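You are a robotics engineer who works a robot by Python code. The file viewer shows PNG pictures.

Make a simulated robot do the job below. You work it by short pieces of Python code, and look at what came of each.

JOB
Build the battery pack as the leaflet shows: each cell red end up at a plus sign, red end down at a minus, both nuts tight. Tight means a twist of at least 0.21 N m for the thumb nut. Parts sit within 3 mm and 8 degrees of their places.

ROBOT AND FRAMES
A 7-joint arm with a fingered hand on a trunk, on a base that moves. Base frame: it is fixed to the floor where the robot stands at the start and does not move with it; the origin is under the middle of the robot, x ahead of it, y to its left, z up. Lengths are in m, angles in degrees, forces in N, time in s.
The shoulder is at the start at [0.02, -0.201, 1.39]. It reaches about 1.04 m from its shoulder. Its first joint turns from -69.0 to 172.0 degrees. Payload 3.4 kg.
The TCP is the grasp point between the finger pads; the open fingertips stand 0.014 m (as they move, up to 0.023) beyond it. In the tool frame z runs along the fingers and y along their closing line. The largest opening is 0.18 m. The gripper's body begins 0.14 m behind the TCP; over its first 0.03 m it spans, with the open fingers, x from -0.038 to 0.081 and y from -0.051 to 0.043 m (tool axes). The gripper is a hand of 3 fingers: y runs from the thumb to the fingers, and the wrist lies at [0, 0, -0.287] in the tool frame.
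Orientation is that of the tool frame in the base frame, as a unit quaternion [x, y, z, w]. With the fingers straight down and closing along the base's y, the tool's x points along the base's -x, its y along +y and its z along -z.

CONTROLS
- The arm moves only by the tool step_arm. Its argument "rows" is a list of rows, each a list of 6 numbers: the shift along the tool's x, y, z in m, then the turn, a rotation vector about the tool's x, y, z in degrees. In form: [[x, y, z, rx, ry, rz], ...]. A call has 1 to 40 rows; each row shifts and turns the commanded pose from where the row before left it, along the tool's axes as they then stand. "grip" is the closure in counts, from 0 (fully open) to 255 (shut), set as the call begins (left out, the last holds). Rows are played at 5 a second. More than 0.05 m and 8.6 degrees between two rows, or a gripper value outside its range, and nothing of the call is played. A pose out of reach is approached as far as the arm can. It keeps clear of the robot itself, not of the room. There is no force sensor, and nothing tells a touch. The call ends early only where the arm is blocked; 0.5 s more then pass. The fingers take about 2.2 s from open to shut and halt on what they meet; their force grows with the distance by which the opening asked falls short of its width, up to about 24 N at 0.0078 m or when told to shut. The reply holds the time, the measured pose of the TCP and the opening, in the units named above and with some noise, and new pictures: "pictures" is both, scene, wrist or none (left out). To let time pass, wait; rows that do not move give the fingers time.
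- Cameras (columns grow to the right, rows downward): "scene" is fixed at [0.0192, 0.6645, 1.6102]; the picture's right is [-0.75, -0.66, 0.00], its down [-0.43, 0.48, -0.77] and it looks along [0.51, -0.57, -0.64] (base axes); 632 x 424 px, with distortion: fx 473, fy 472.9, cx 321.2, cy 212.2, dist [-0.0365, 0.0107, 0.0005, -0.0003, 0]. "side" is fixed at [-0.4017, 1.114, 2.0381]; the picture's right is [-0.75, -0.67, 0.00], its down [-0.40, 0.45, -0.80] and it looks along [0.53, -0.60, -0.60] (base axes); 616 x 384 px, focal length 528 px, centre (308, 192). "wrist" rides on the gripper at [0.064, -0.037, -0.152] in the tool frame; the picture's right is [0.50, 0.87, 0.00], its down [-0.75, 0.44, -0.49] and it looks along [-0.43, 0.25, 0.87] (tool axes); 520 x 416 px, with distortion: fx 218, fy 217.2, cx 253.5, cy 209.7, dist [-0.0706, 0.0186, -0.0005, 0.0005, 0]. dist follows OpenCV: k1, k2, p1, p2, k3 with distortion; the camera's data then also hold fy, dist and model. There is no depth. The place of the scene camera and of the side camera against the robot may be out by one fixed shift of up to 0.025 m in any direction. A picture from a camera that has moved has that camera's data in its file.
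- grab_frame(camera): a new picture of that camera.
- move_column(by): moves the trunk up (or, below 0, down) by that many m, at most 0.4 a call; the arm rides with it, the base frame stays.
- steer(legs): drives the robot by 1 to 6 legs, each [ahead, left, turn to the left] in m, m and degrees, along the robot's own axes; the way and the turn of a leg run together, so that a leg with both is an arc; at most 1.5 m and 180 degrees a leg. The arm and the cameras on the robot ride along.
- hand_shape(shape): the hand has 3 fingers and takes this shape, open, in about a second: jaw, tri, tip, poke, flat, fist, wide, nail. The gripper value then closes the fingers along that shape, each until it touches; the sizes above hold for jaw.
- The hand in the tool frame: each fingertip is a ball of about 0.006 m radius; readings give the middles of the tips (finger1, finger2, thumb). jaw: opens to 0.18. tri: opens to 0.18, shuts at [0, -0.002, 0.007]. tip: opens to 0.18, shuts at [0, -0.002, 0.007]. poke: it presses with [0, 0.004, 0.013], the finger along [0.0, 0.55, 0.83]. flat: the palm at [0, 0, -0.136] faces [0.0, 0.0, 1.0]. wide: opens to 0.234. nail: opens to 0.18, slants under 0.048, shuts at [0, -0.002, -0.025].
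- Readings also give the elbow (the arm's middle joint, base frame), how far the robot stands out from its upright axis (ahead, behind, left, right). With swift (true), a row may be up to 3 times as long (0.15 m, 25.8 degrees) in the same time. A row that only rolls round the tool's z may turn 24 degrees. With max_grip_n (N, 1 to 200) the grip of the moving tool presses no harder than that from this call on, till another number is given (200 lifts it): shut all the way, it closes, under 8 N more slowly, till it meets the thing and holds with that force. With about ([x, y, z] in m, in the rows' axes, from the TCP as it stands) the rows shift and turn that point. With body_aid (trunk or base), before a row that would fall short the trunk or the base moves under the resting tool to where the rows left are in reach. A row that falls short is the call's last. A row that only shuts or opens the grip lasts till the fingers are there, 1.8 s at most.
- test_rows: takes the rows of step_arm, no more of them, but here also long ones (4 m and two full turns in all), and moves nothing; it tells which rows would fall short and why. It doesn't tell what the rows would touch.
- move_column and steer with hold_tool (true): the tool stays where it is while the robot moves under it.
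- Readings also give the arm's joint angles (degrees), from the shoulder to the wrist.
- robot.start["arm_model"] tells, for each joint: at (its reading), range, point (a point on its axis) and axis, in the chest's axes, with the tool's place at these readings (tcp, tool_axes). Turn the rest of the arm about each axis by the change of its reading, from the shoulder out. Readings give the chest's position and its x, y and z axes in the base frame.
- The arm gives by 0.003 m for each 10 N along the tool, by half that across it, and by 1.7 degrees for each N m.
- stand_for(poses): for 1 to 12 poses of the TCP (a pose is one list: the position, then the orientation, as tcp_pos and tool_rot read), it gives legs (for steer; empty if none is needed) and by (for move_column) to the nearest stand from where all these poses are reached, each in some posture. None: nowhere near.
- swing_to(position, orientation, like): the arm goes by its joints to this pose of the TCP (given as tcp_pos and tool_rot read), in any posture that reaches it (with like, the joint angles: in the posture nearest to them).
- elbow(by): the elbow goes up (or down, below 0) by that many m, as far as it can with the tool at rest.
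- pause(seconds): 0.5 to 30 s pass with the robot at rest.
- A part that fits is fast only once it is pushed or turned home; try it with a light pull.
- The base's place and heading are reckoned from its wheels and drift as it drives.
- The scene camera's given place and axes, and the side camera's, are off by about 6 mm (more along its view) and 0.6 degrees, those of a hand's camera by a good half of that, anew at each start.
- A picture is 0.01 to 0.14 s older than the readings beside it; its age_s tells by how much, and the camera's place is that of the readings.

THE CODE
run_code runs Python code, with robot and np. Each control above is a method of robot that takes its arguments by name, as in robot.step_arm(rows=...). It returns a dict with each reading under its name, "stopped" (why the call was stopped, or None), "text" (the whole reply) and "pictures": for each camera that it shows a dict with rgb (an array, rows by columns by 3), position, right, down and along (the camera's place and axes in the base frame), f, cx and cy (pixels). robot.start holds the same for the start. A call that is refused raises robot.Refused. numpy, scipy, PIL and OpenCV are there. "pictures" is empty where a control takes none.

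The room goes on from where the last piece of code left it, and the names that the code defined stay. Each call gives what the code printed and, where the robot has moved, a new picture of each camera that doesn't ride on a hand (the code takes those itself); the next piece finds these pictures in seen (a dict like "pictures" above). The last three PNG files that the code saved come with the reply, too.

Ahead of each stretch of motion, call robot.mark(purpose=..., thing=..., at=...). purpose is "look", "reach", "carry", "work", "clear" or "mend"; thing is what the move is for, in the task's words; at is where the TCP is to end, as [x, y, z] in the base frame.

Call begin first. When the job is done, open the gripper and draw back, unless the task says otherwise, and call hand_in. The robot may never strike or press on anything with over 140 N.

Request:
begin()

```text
The code runs in /workdir/runs/start0.
time: 0.0
tcp_pos: [0.3091, -0.4002, 1.1761]
tool_rot: [0.0, 1.0, 0.0, -0.001]
opening: 0.1803
shape: jaw
fingertips: [[0.0841, 0.0473, 0.0065], [-0.0834, 0.048, 0.0076], [0.0001, -0.096, 0.0072]]
joint angles: [86.9, 95.2, -74.2, 122.7, -83.1, 100.6, 118.1]
elbow: [0.018, -0.5889, 1.3974]
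trunk travel left (down, up): [-0.496, 0.047]
robot x, y, heading: [0.0006, -0.0003, -0.5]
stands out: [0.402, 0.257, 0.239, 0.666]
chest position: [0.001, -0.0081, 1.3894]
chest axes: [[1.0, 0.0, -0.0025], [0.0, 1.0, 0.006], [0.0025, -0.006, 1.0]]
at 0 s; pictures: scene, side
```

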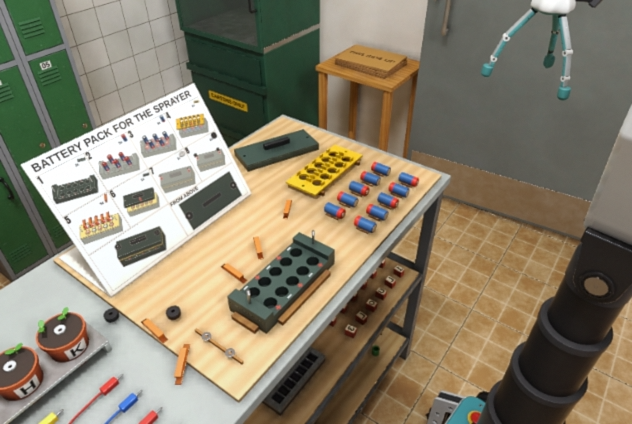

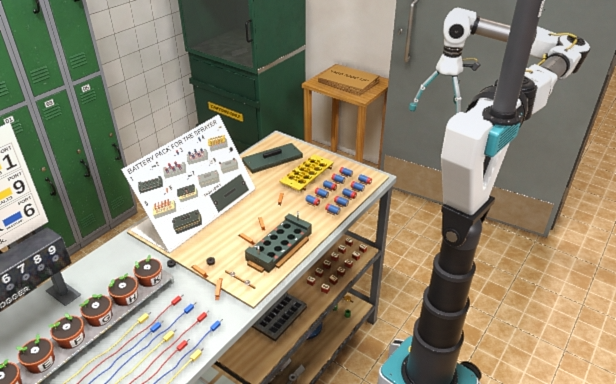

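```python
from PIL import Image
import cv2, json
print(robot.start.keys())
for k,v in robot.start.items():
    if k not in('pictures',): print(k, v)
for k,p in robot.start['pictures'].items():
    print(k,{a:(b if a!='rgb' else b.shape) for a,b in p.items()})
def crop(p,box,s,name):
    im=p['rgb'] if isinstance(p,dict) else p
    x0,y0,x1,y1=box
    c=cv2.resize(im[y0:y1,x0:x1],None,fx=s,fy=s,interpolation=cv2.INTER_CUBIC)
    Image.fromarray(c).save(name)
P0=robot.start['pictures']
crop(P0['scene'],(10,70,260,310),5,'a.png')
crop(P0['scene'],(210,110,450,350),5,'b.png')
crop(P0['scene'],(80,220,340,420),5,'c.png')
```

```text
dict_keys(['stopped', 'text', 'time', 'tcp_pos', 'tool_rot', 'opening', 'shape', 'fingertips', 'joint angles', 'elbow', 'trunk travel left (down, up)', 'robot x, y, heading', 'stands out', 'chest position', 'chest axes', 'pictures', 'arm_model'])
stopped None
text time: 0.0
tcp_pos: [0.3091, -0.4002, 1.1761]
tool_rot: [0.0, 1.0, 0.0, -0.001]
opening: 0.1803
shape: jaw
fingertips: [[0.0841, 0.0473, 0.0065], [-0.0834, 0.048, 0.0076], [0.0001, -0.096, 0.0072]]
joint angles: [86.9, 95.2, -74.2, 122.7, -83.1, 100.6, 118.1]
elbow: [0.018, -0.5889, 1.3974]
trunk travel left (down, up): [-0.496, 0.047]
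robot x, y, heading: [0.0006, -0.0003, -0.5]
stands out: [0.402, 0.257, 0.239, 0.666]
chest position: [0.001, -0.0081, 1.3894]
chest axes: [[1.0, 0.0, -0.0025], [0.0, 1.0, 0.006], [0.0025, -0.006, 1.0]]
time 0.0
tcp_pos [0.3091, -0.4002, 1.1761]
tool_rot [0.0, 1.0, 0.0, -0.001]
opening 0.1803
shape jaw
fingertips [[0.0841, 0.0473, 0.0065], [-0.0834, 0.048, 0.0076], [0.0001, -0.096, 0.0072]]
joint angles [86.9, 95.2, -74.2, 122.7, -83.1, 100.6, 118.1]
elbow [0.018, -0.5889, 1.3974]
trunk travel left (down, up) [-0.496, 0.047]
robot x, y, heading [0.0006, -0.0003, -0.5]
stands out [0.402, 0.257, 0.239, 0.666]
chest position [0.001, -0.0081, 1.3894]
chest axes [[1.0, 0.0, -0.0025], [0.0, 1.0, 0.006], [0.0025, -0.006, 1.0]]
arm_model {'at': [86.87, 95.22, -74.15, 122.72, -83.15, 100.58, 118.11], 'range': [[-66.0, 170.0], [-23.0, 147.0], [-147.0, 147.0], [2.0, 144.0], [-164.0, 164.0], [-115.0, 115.0], [-172.0, 172.0]], 'point': [[0.0184, -0.1177, 0.0013], [0.0184, -0.1926, 0.0017], [0.008, -0.3076, 0.003], [0.0147, -0.5786, 0.013], [0.1275, -0.5541, 0.0377], [0.3055, -0.3831, 0.0806], [0.3057, -0.3837, 0.0256]], 'axis': [[0.0, -1.0, 0.006], [-0.0536, -0.006, -0.9985], [-0.0908, -0.9958, 0.0108], [-0.22, 0.0307, 0.975], [0.8663, 0.4657, 0.1808], [-0.4716, 0.8818, -0.0118], [0.003, -0.0117, -0.9999]], 'slides': [False, False, False, False, False, False, False], 'tcp': [0.3064, -0.3864, -0.2066], 'tool_axes': [[-1.0, -0.0005, -0.003], [-0.0004, 0.9999, -0.0117], [0.003, -0.0117, -0.9999]]}
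scene {'position': array([0.0192, 0.6645, 1.6102]), 'right': array([-0.7503, -0.6611,  0.    ]), 'down': array([-0.4252,  0.4826, -0.7657]), 'along': array([ 0.5062, -0.5745, -0.6432]), 'f': 473.0, 'cx': 321.2, 'cy': 212.2, 'fy': 472.9, 'dist': array([-0.0365,  0.0107,  0.0005, -0.0003,  0.    ]), 'model': 'radial', 'age_s': 0.116, 'rgb': (424, 632, 3)}
wrist {'position': array([ 0.2471, -0.4383,  1.3289]), 'right': array([-5.020e-01,  8.649e-01,  3.000e-04]), 'down': array([0.7529, 0.4369, 0.4921]), 'along': array([ 0.4255,  0.2472, -0.8705]), 'f': 218.0, 'cx': 253.5, 'cy': 209.7, 'fy': 217.2, 'dist': array([-0.0706,  0.0186, -0.0005,  0.0005,  0.    ]), 'model': 'radial', 'age_s': 0.101, 'rgb': (416, 520, 3)}
side {'position': array([-0.4017,  1.114 ,  2.0381]), 'right': array([-0.7462, -0.6658,  0.    ]), 'down': array([-0.4004,  0.4487, -0.7989]), 'along': array([ 0.5319, -0.5962, -0.6014]), 'f': 527.5, 'cx': 308.0, 'cy': 192.0, 'age_s': 0.11, 'rgb': (384, 616, 3)}
at 0 s; pictures: a.png, b.png, c.png
```

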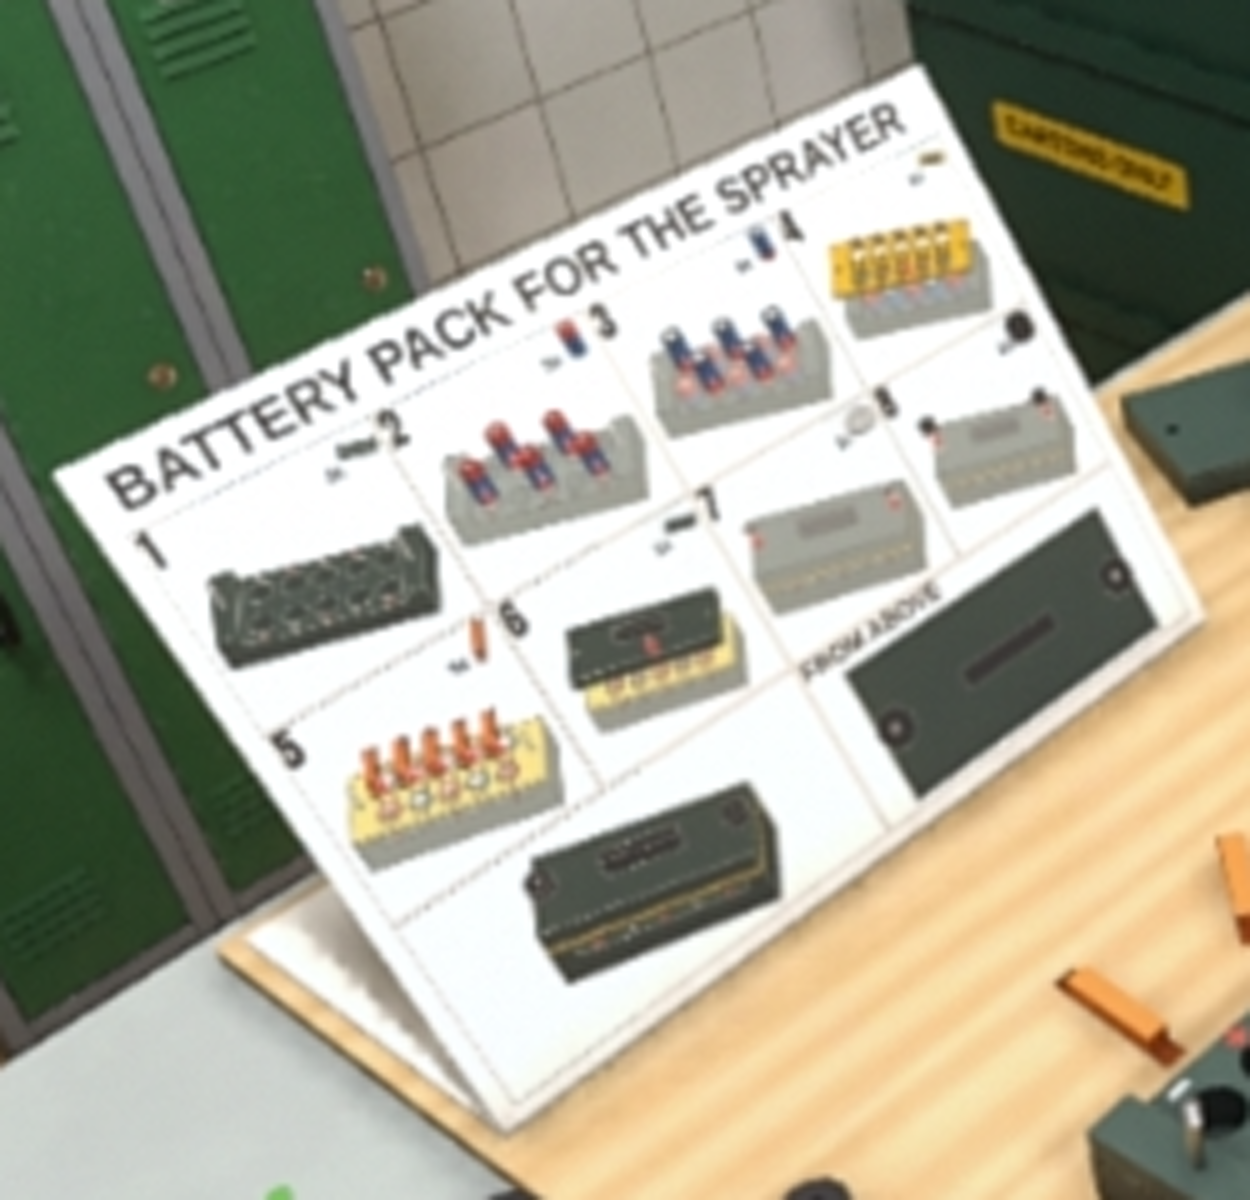

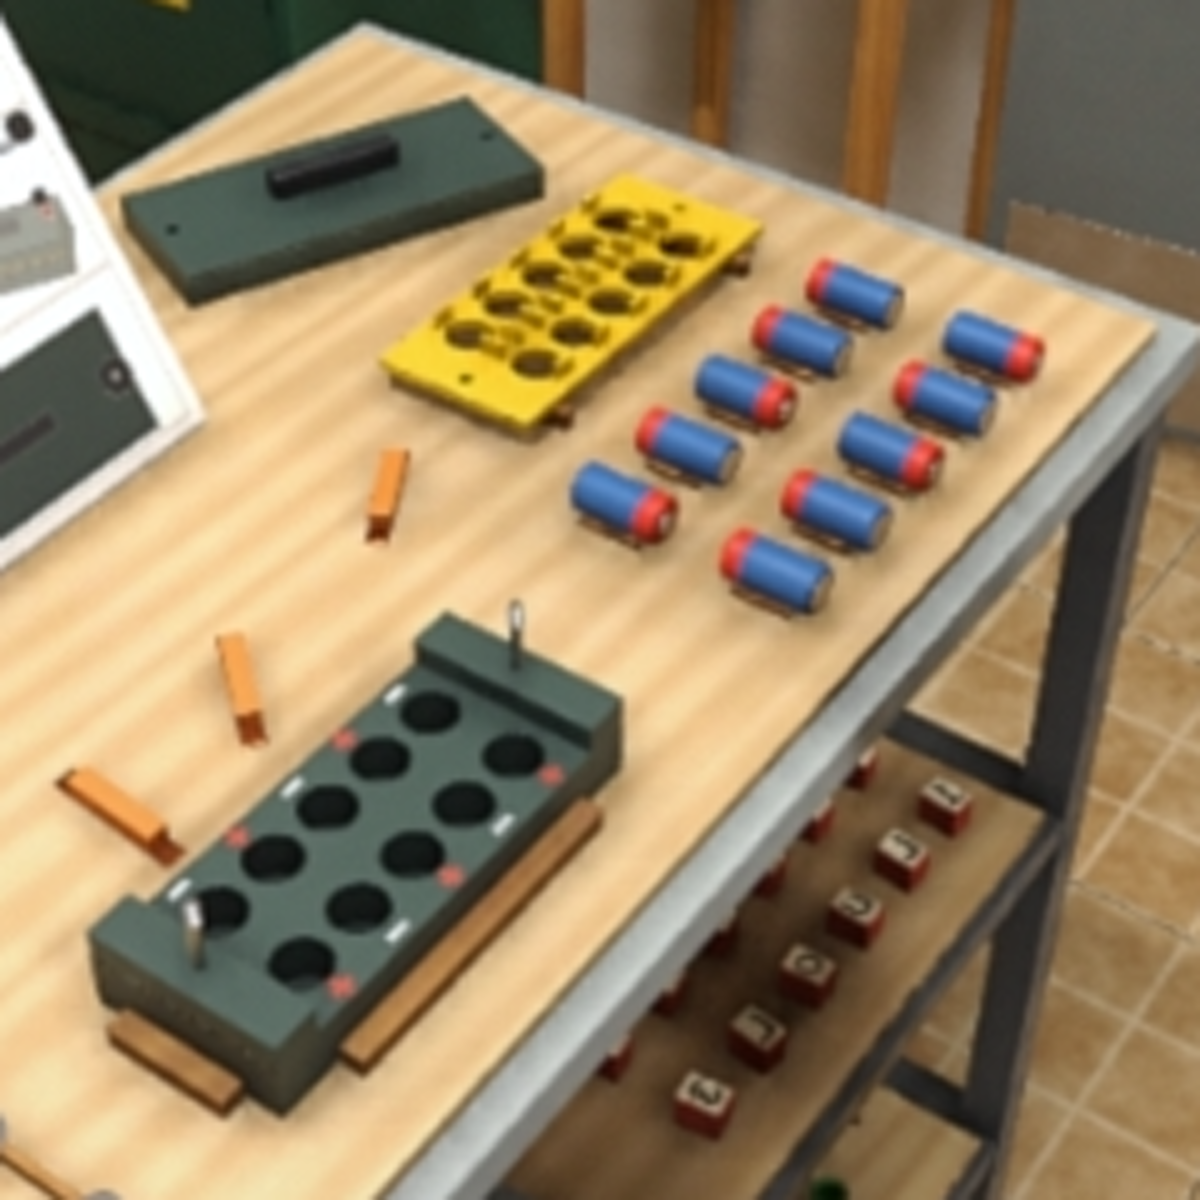

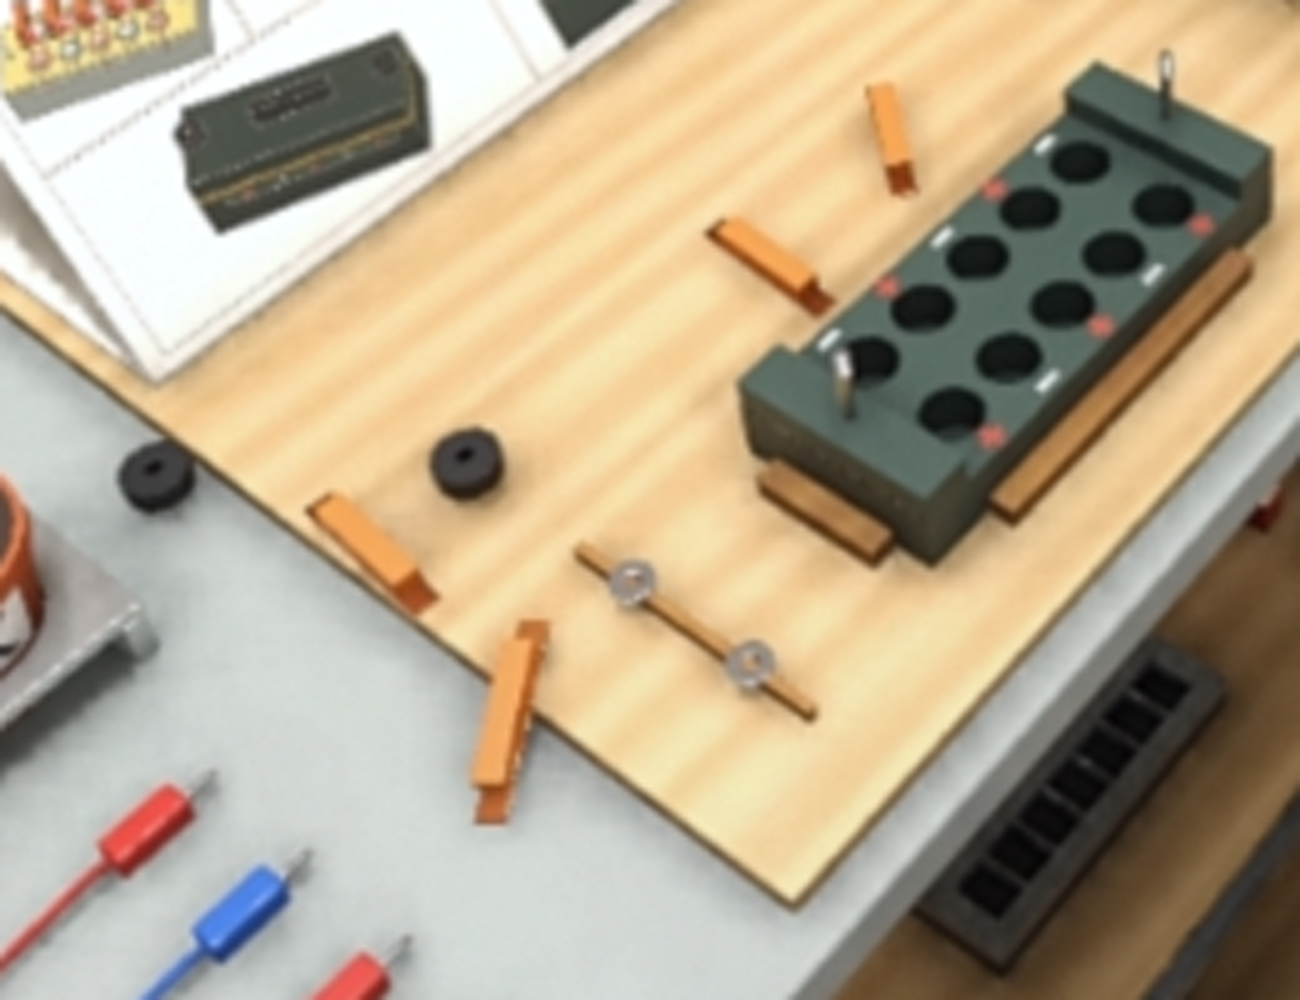

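```python
def grab(cam,n=1):
    ps=[]
    for i in range(n):
        r=robot.grab_frame(camera=cam)
        ps.append(r['pictures'][cam])
    p=dict(ps[-1]); p['rgbf']=np.mean([q['rgb'].astype(np.float32) for q in ps],0); p['rgb']=np.clip(p['rgbf']+.5,0,255).astype(np.uint8)
    p['all']=ps
    return p
r=robot.grab_frame(camera='wrist'); print(r['text'])
S0=grab('scene',12); D0=grab('side',12); W0=grab('wrist',4)
print(np.std([q['rgb'].astype(float) for q in S0['all']],0).mean())
def crop(p,box,s,name,sharp=0):
    im=p.get('rgbf',p['rgb']) if isinstance(p,dict) else p
    x0,y0,x1,y1=box
    c=cv2.resize(im[y0:y1,x0:x1].astype(np.float32),None,fx=s,fy=s,interpolation=cv2.INTER_LANCZOS4)
    if sharp: c=c+sharp*(c-cv2.GaussianBlur(c,(0,0),s*1.0))
    c=np.clip(c,0,255).astype(np.uint8)
    Image.fromarray(c).save(name)
    return c
crop(S0,(10,70,260,310),5,'a.png',1.0)
crop(D0,(110,100,400,320),5,'b.png',.7)
crop(W0,(0,0,520,416),2,'c.png')
```

```text
taken
0.7055355643797926
at 0 s; pictures: a.png, b.png, c.png
```

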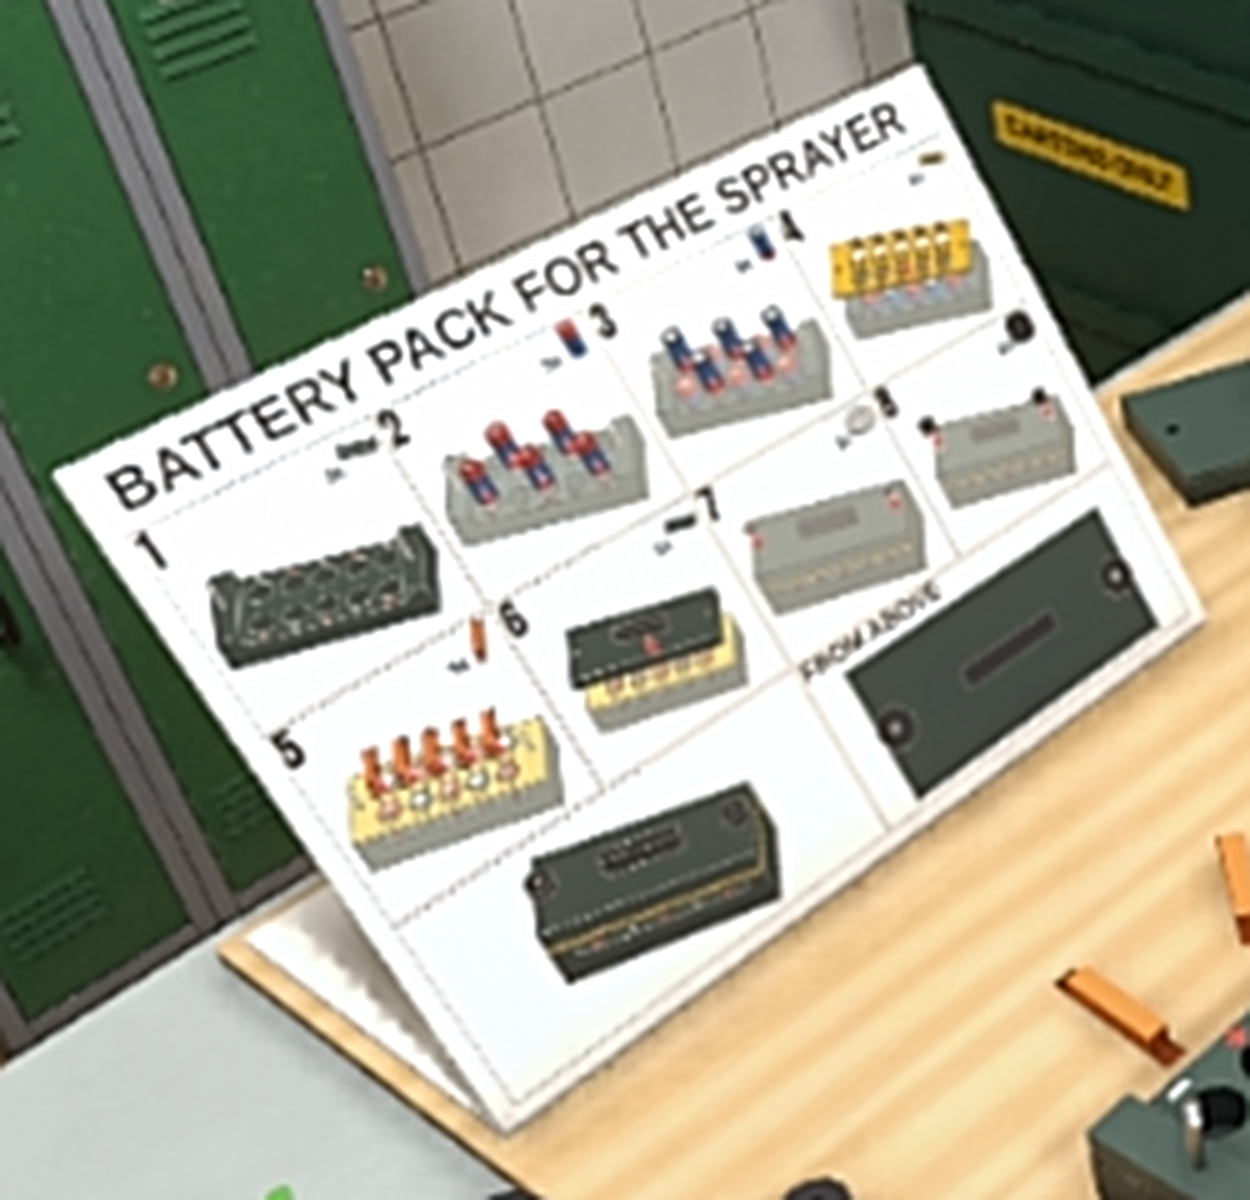

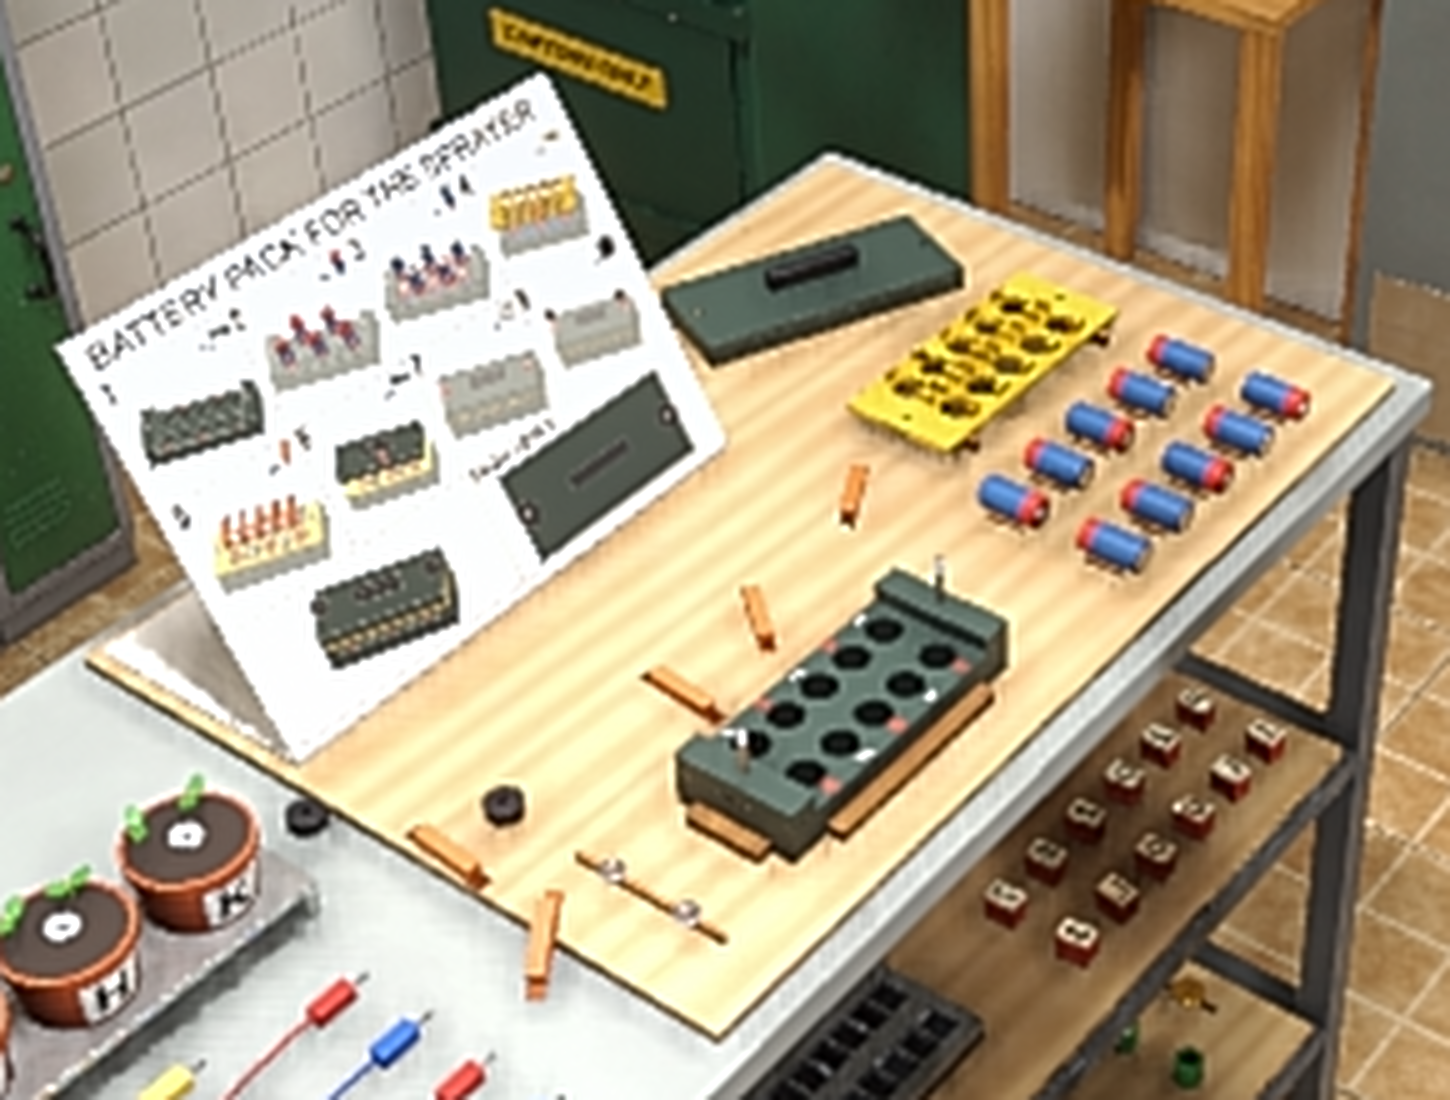

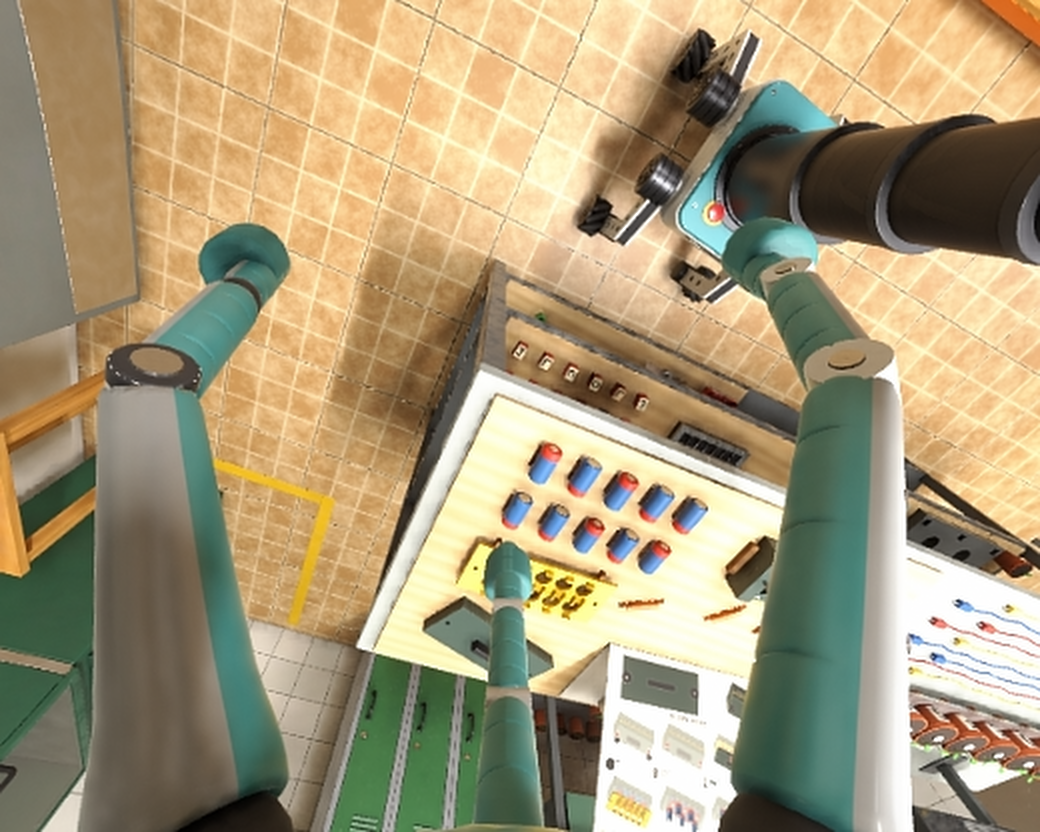

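```python
crop(S0,(460,0,632,130),7,'a.png',.5)
crop(W0,(200,170,420,370),6,'b.png',.5)
crop(D0,(390,0,616,140),6,'c.png',.5)
```

```text
at 0 s; pictures: a.png, b.png, c.png
```

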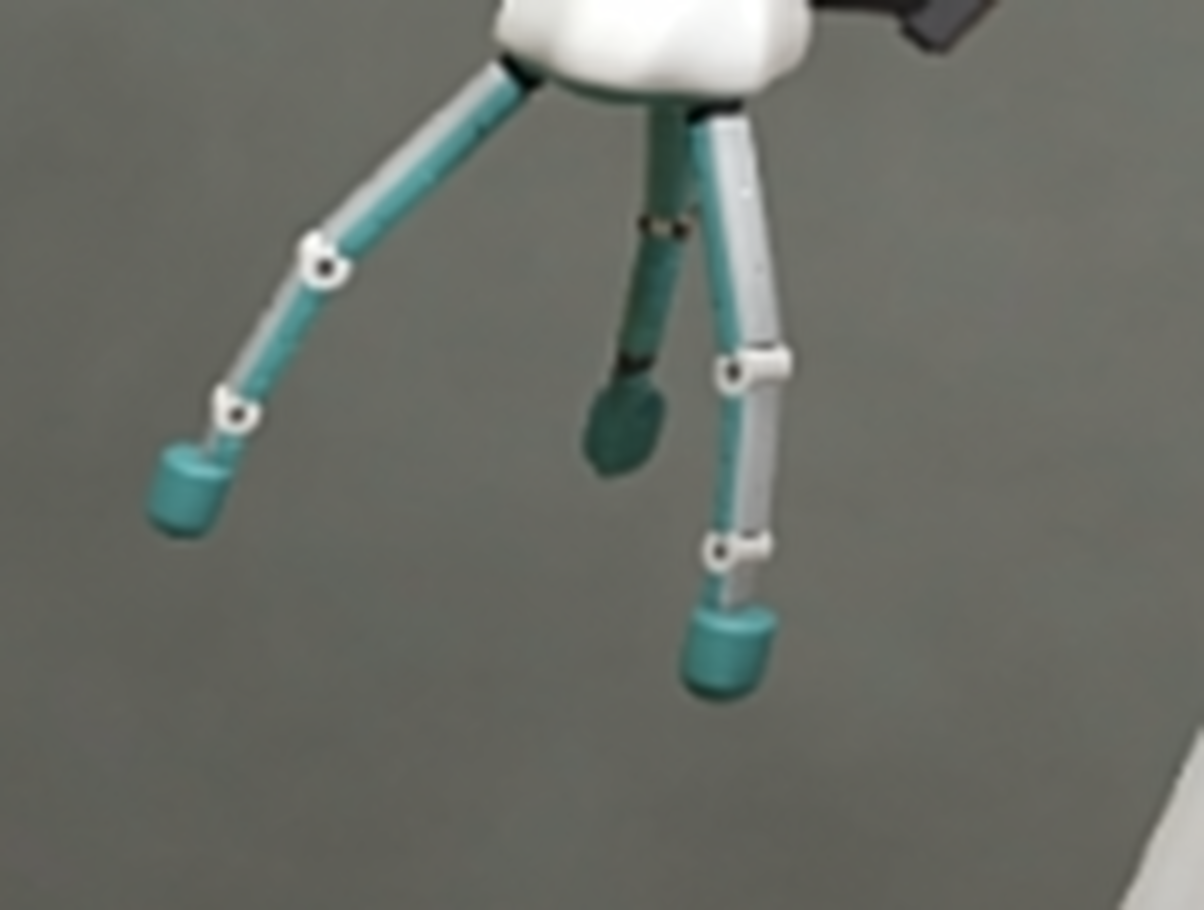

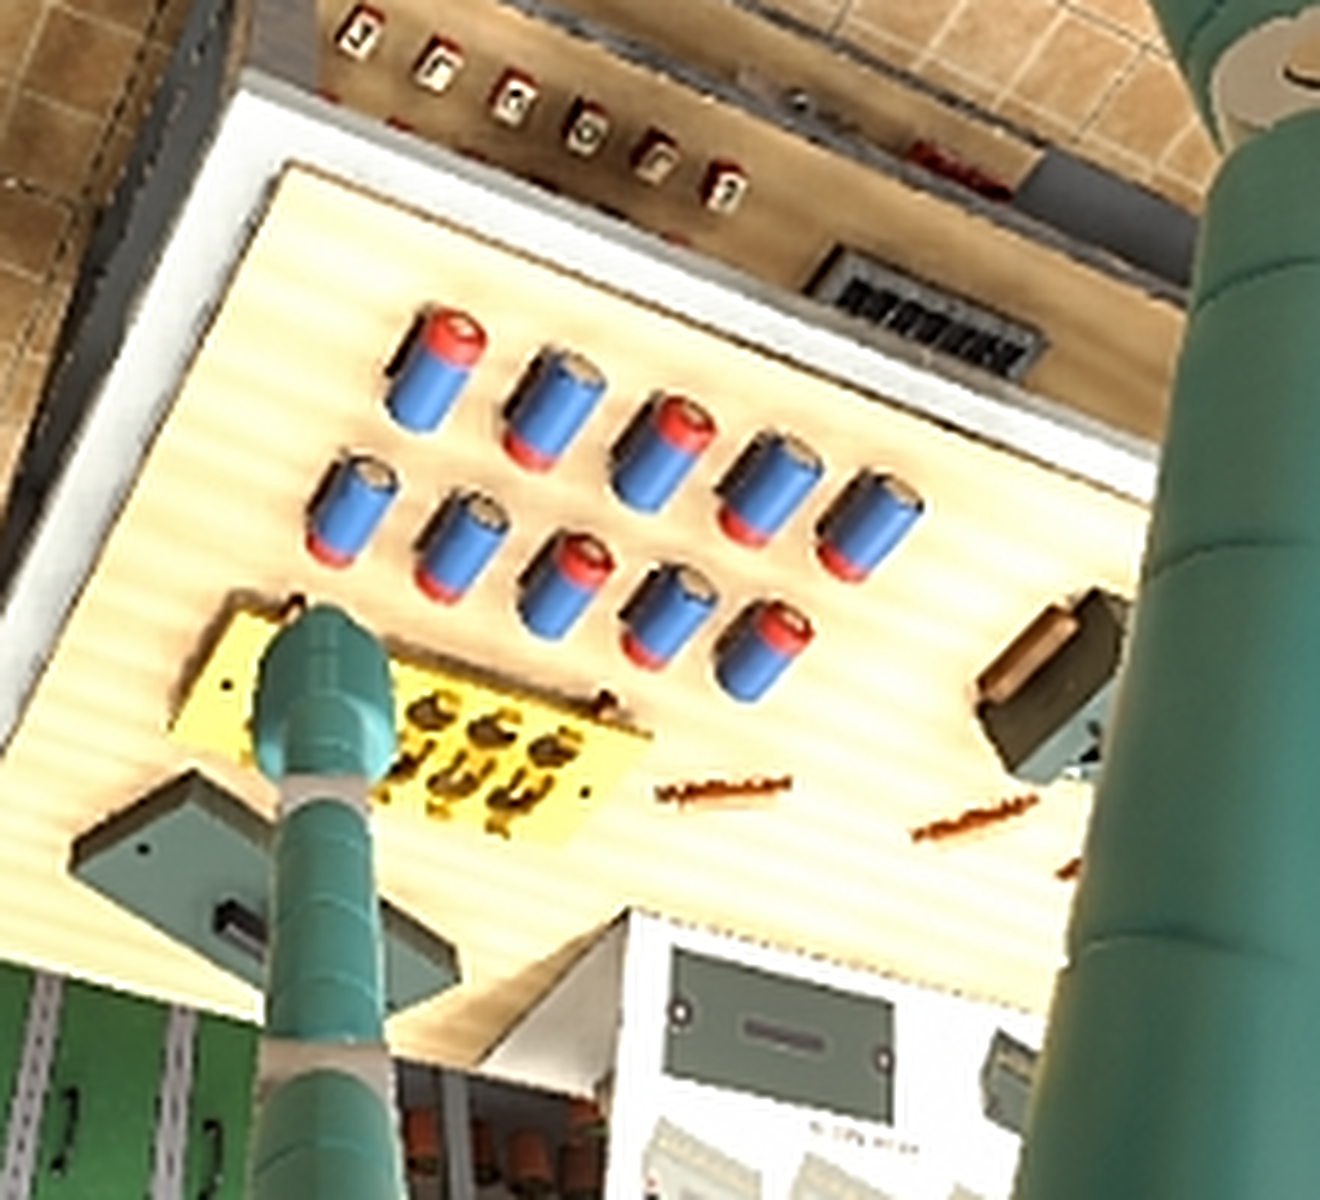

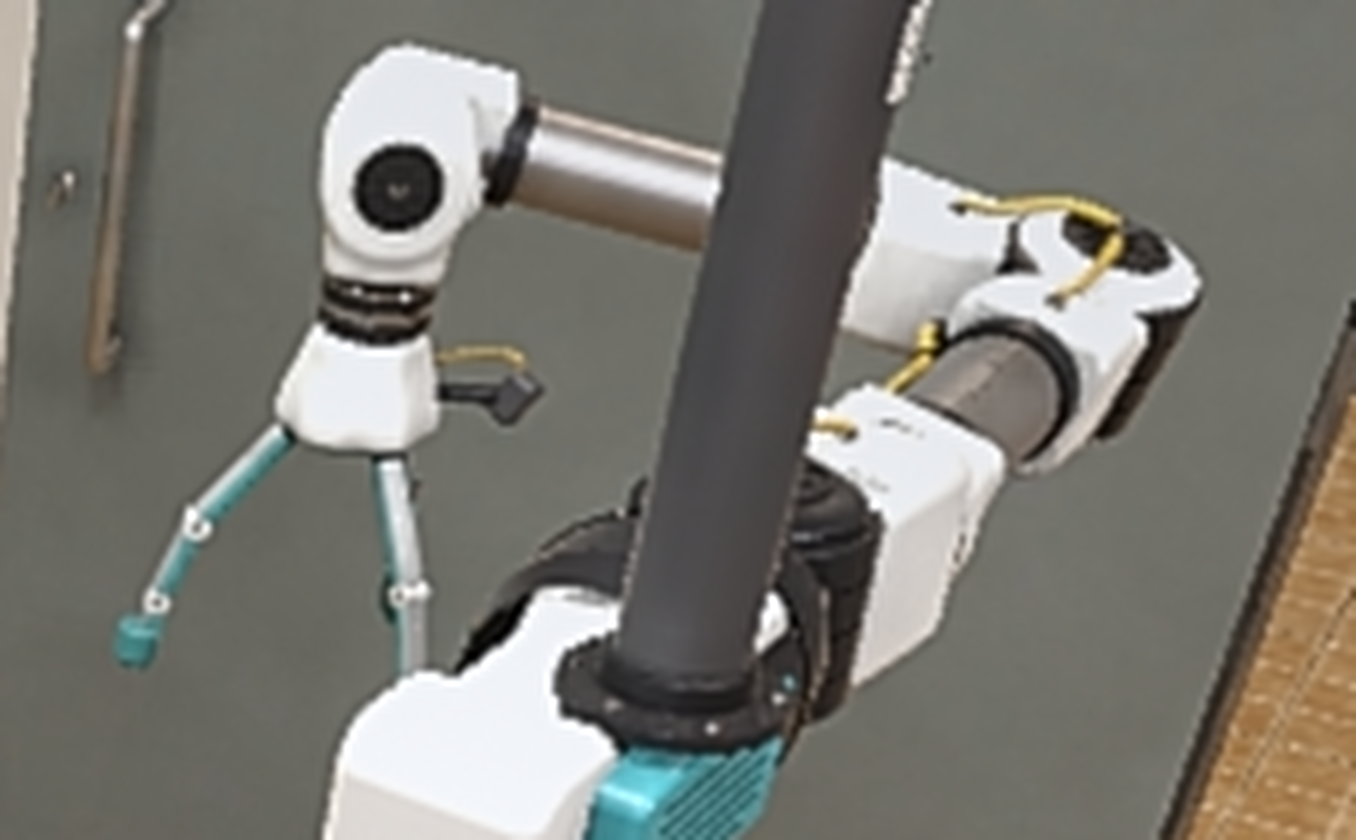

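```python
from scipy.spatial.transform import Rotation as Rot
from scipy.optimize import least_squares
np.set_printoptions(precision=4,suppress=True,linewidth=150)
def camR(p): return np.array([p['right'],p['down'],p['along']],float)
def Kd(p):
    K=np.array([[p['f'],0,p['cx']],[0,p.get('fy',p['f']),p['cy']],[0,0,1.]]); d=np.array(p.get('dist',np.zeros(5)),float)
    return K,d
def ray(p,uv):
    K,d=Kd(p); uv=np.array(uv,float).reshape(-1,1,2)
    n=cv2.undistortPointsIter(uv,K,d,None,None,(cv2.TERM_CRITERIA_COUNT|cv2.TERM_CRITERIA_EPS,40,1e-9)).reshape(-1,2)
    v=np.c_[n,np.ones(len(n))]@camR(p); v/=np.linalg.norm(v,axis=1)[:,None]
    return v if len(v)>1 else v[0]
def proj(p,X):
    X=np.array(X,float); one=X.ndim==1; X=X.reshape(-1,3)
    c=(X-p['position'])@camR(p).T; K,d=Kd(p)
    x=c[:,0]/c[:,2]; y=c[:,1]/c[:,2]; r2=x*x+y*y
    f=1+d[0]*r2+d[1]*r2*r2+d[4]*r2**3
    xd=x*f+2*d[2]*x*y+d[3]*(r2+2*x*x); yd=y*f+d[2]*(r2+2*y*y)+2*d[3]*x*y
    o=np.c_[K[0,0]*xd+K[0,2],K[1,1]*yd+K[1,2]]
    return o[0] if one else o
def onz(p,uv,z):
    v=np.atleast_2d(ray(p,uv)); t=(z-p['position'][2])/v[:,2]; X=p['position']+v*t[:,None]
    return X if len(X)>1 else X[0]
def tri(obs):
    A=np.zeros((3,3));b=np.zeros(3)
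    for p,uv in obs:
        v=ray(p,uv); M=np.eye(3)-np.outer(v,v); A+=M; b+=M@p['position']
    X=np.linalg.solve(A,b)
    return X,[np.round(proj(p,X)-uv,1) for p,uv in obs]
def cu(box0,s,x,y): return np.array([box0[0]+(x+.5)/s-.5,box0[1]+(y+.5)/s-.5])
sb=lambda x,y:cu((210,110),5,x,y)
wb=lambda x,y:cu((200,170),6,x,y)
db=lambda x,y:cu((110,100),5,x,y)
pts={'boardcorner':(sb(1157,327),wb(288,163),db(1395,385)),
 'plateholeL':(sb(466,378),wb(586,792),db(907,416)),
 'plateholeR':(sb(680,208),wb(227,685),db(1061,295)),
 'lidholeR':(sb(487,135),wb(143,849),db(921,242)),
 'leafcorner':(sb(205,415),wb(632,908),db(727,441)),
 'cellbtn1':(sb(665,522),wb(792,620),db(1040,514)),
 'cellbtn3':(sb(786,408),wb(592,550),db(1127,436)),
 }
for k,(a,b,c) in pts.items():
    print(k,tri([(S0,a),(W0,b)]),tri([(D0,c),(W0,b)]))
R0=Rot.from_quat(robot.start['tool_rot']); 
tips=R0.apply(robot.start['fingertips'])+robot.start['tcp_pos']
print(tips); print(proj(S0,tips), (proj(S0,tips)-[460,0])*7); print(proj(W0,tips)*2); print((proj(D0,tips)-[390,0])*6)
```

```text
boardcorner (array([ 0.4594, -0.3344,  0.8619]), [array([2. , 1.7]), array([-1.1,  2.7])]) (array([ 0.4629, -0.3325,  0.8594]), [array([2. , 1.5]), array([-1.1,  3.7])])
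plateholeL (array([ 0.6867, -0.0264,  0.8881]), [array([1. , 1.7]), array([-0.5,  1.5])]) (array([ 0.6919, -0.0231,  0.8862]), [array([1.1, 1.7]), array([-0.7,  2.3])])
plateholeR (array([ 0.7099, -0.2261,  0.8848]), [array([0.7, 1.2]), array([-0.5,  1.3])]) (array([ 0.7149, -0.2249,  0.8843]), [array([0.9, 1.5]), array([-0.9,  2.3])])
lidholeR (array([ 0.8411, -0.2074,  0.8894]), [array([0.4, 0.9]), array([-0.4,  0.9])]) (array([ 0.8493, -0.2052,  0.8871]), [array([0.6, 1.4]), array([-0.8,  1.8])])
leafcorner (array([0.7738, 0.073 , 0.8756]), [array([1.3, 2.2]), array([-0.6,  1.9])]) (array([0.7798, 0.0771, 0.8735]), [array([1.2, 2.1]), array([-0.8,  2.5])])
cellbtn1 (array([ 0.5408, -0.0103,  0.8833]), [array([1.7, 2.1]), array([-0.8,  2.1])]) (array([ 0.5448, -0.0061,  0.8807]), [array([1.6, 1.8]), array([-0.8,  2.8])])
cellbtn3 (array([ 0.5526, -0.1206,  0.8819]), [array([1.6, 1.9]), array([-0.8,  2.1])]) (array([ 0.5566, -0.1183,  0.881 ]), [array([1.7, 1.9]), array([-1. ,  3.2])])
[[ 0.225  -0.3529  1.1698]
 [ 0.3925 -0.3522  1.1683]
 [ 0.309  -0.4962  1.1689]]
[[570.3293  96.2961]
 [495.1405  74.2622]
 [555.3176  65.2048]] [[772.3049 674.0728]
 [245.9833 519.8352]
 [667.2234 456.4333]]
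[[746.6622 257.2657]
 [509.8113 551.1208]
 [279.4837 258.8761]]
[[439.1944 757.932 ]
 [175.169  663.2121]
 [429.4893 620.203 ]]
at 0 s; pictures: none, as the robot has not moved
```

```python
crop(S0,(220,220,345,340),10,'a.png',.5)
crop(S0,(280,140,430,240),9,'b.png',.5)
crop(S0,(95,295,255,405),9,'c.png',.5)
```

```text
at 0 s; pictures: a.png, b.png, c.png
```

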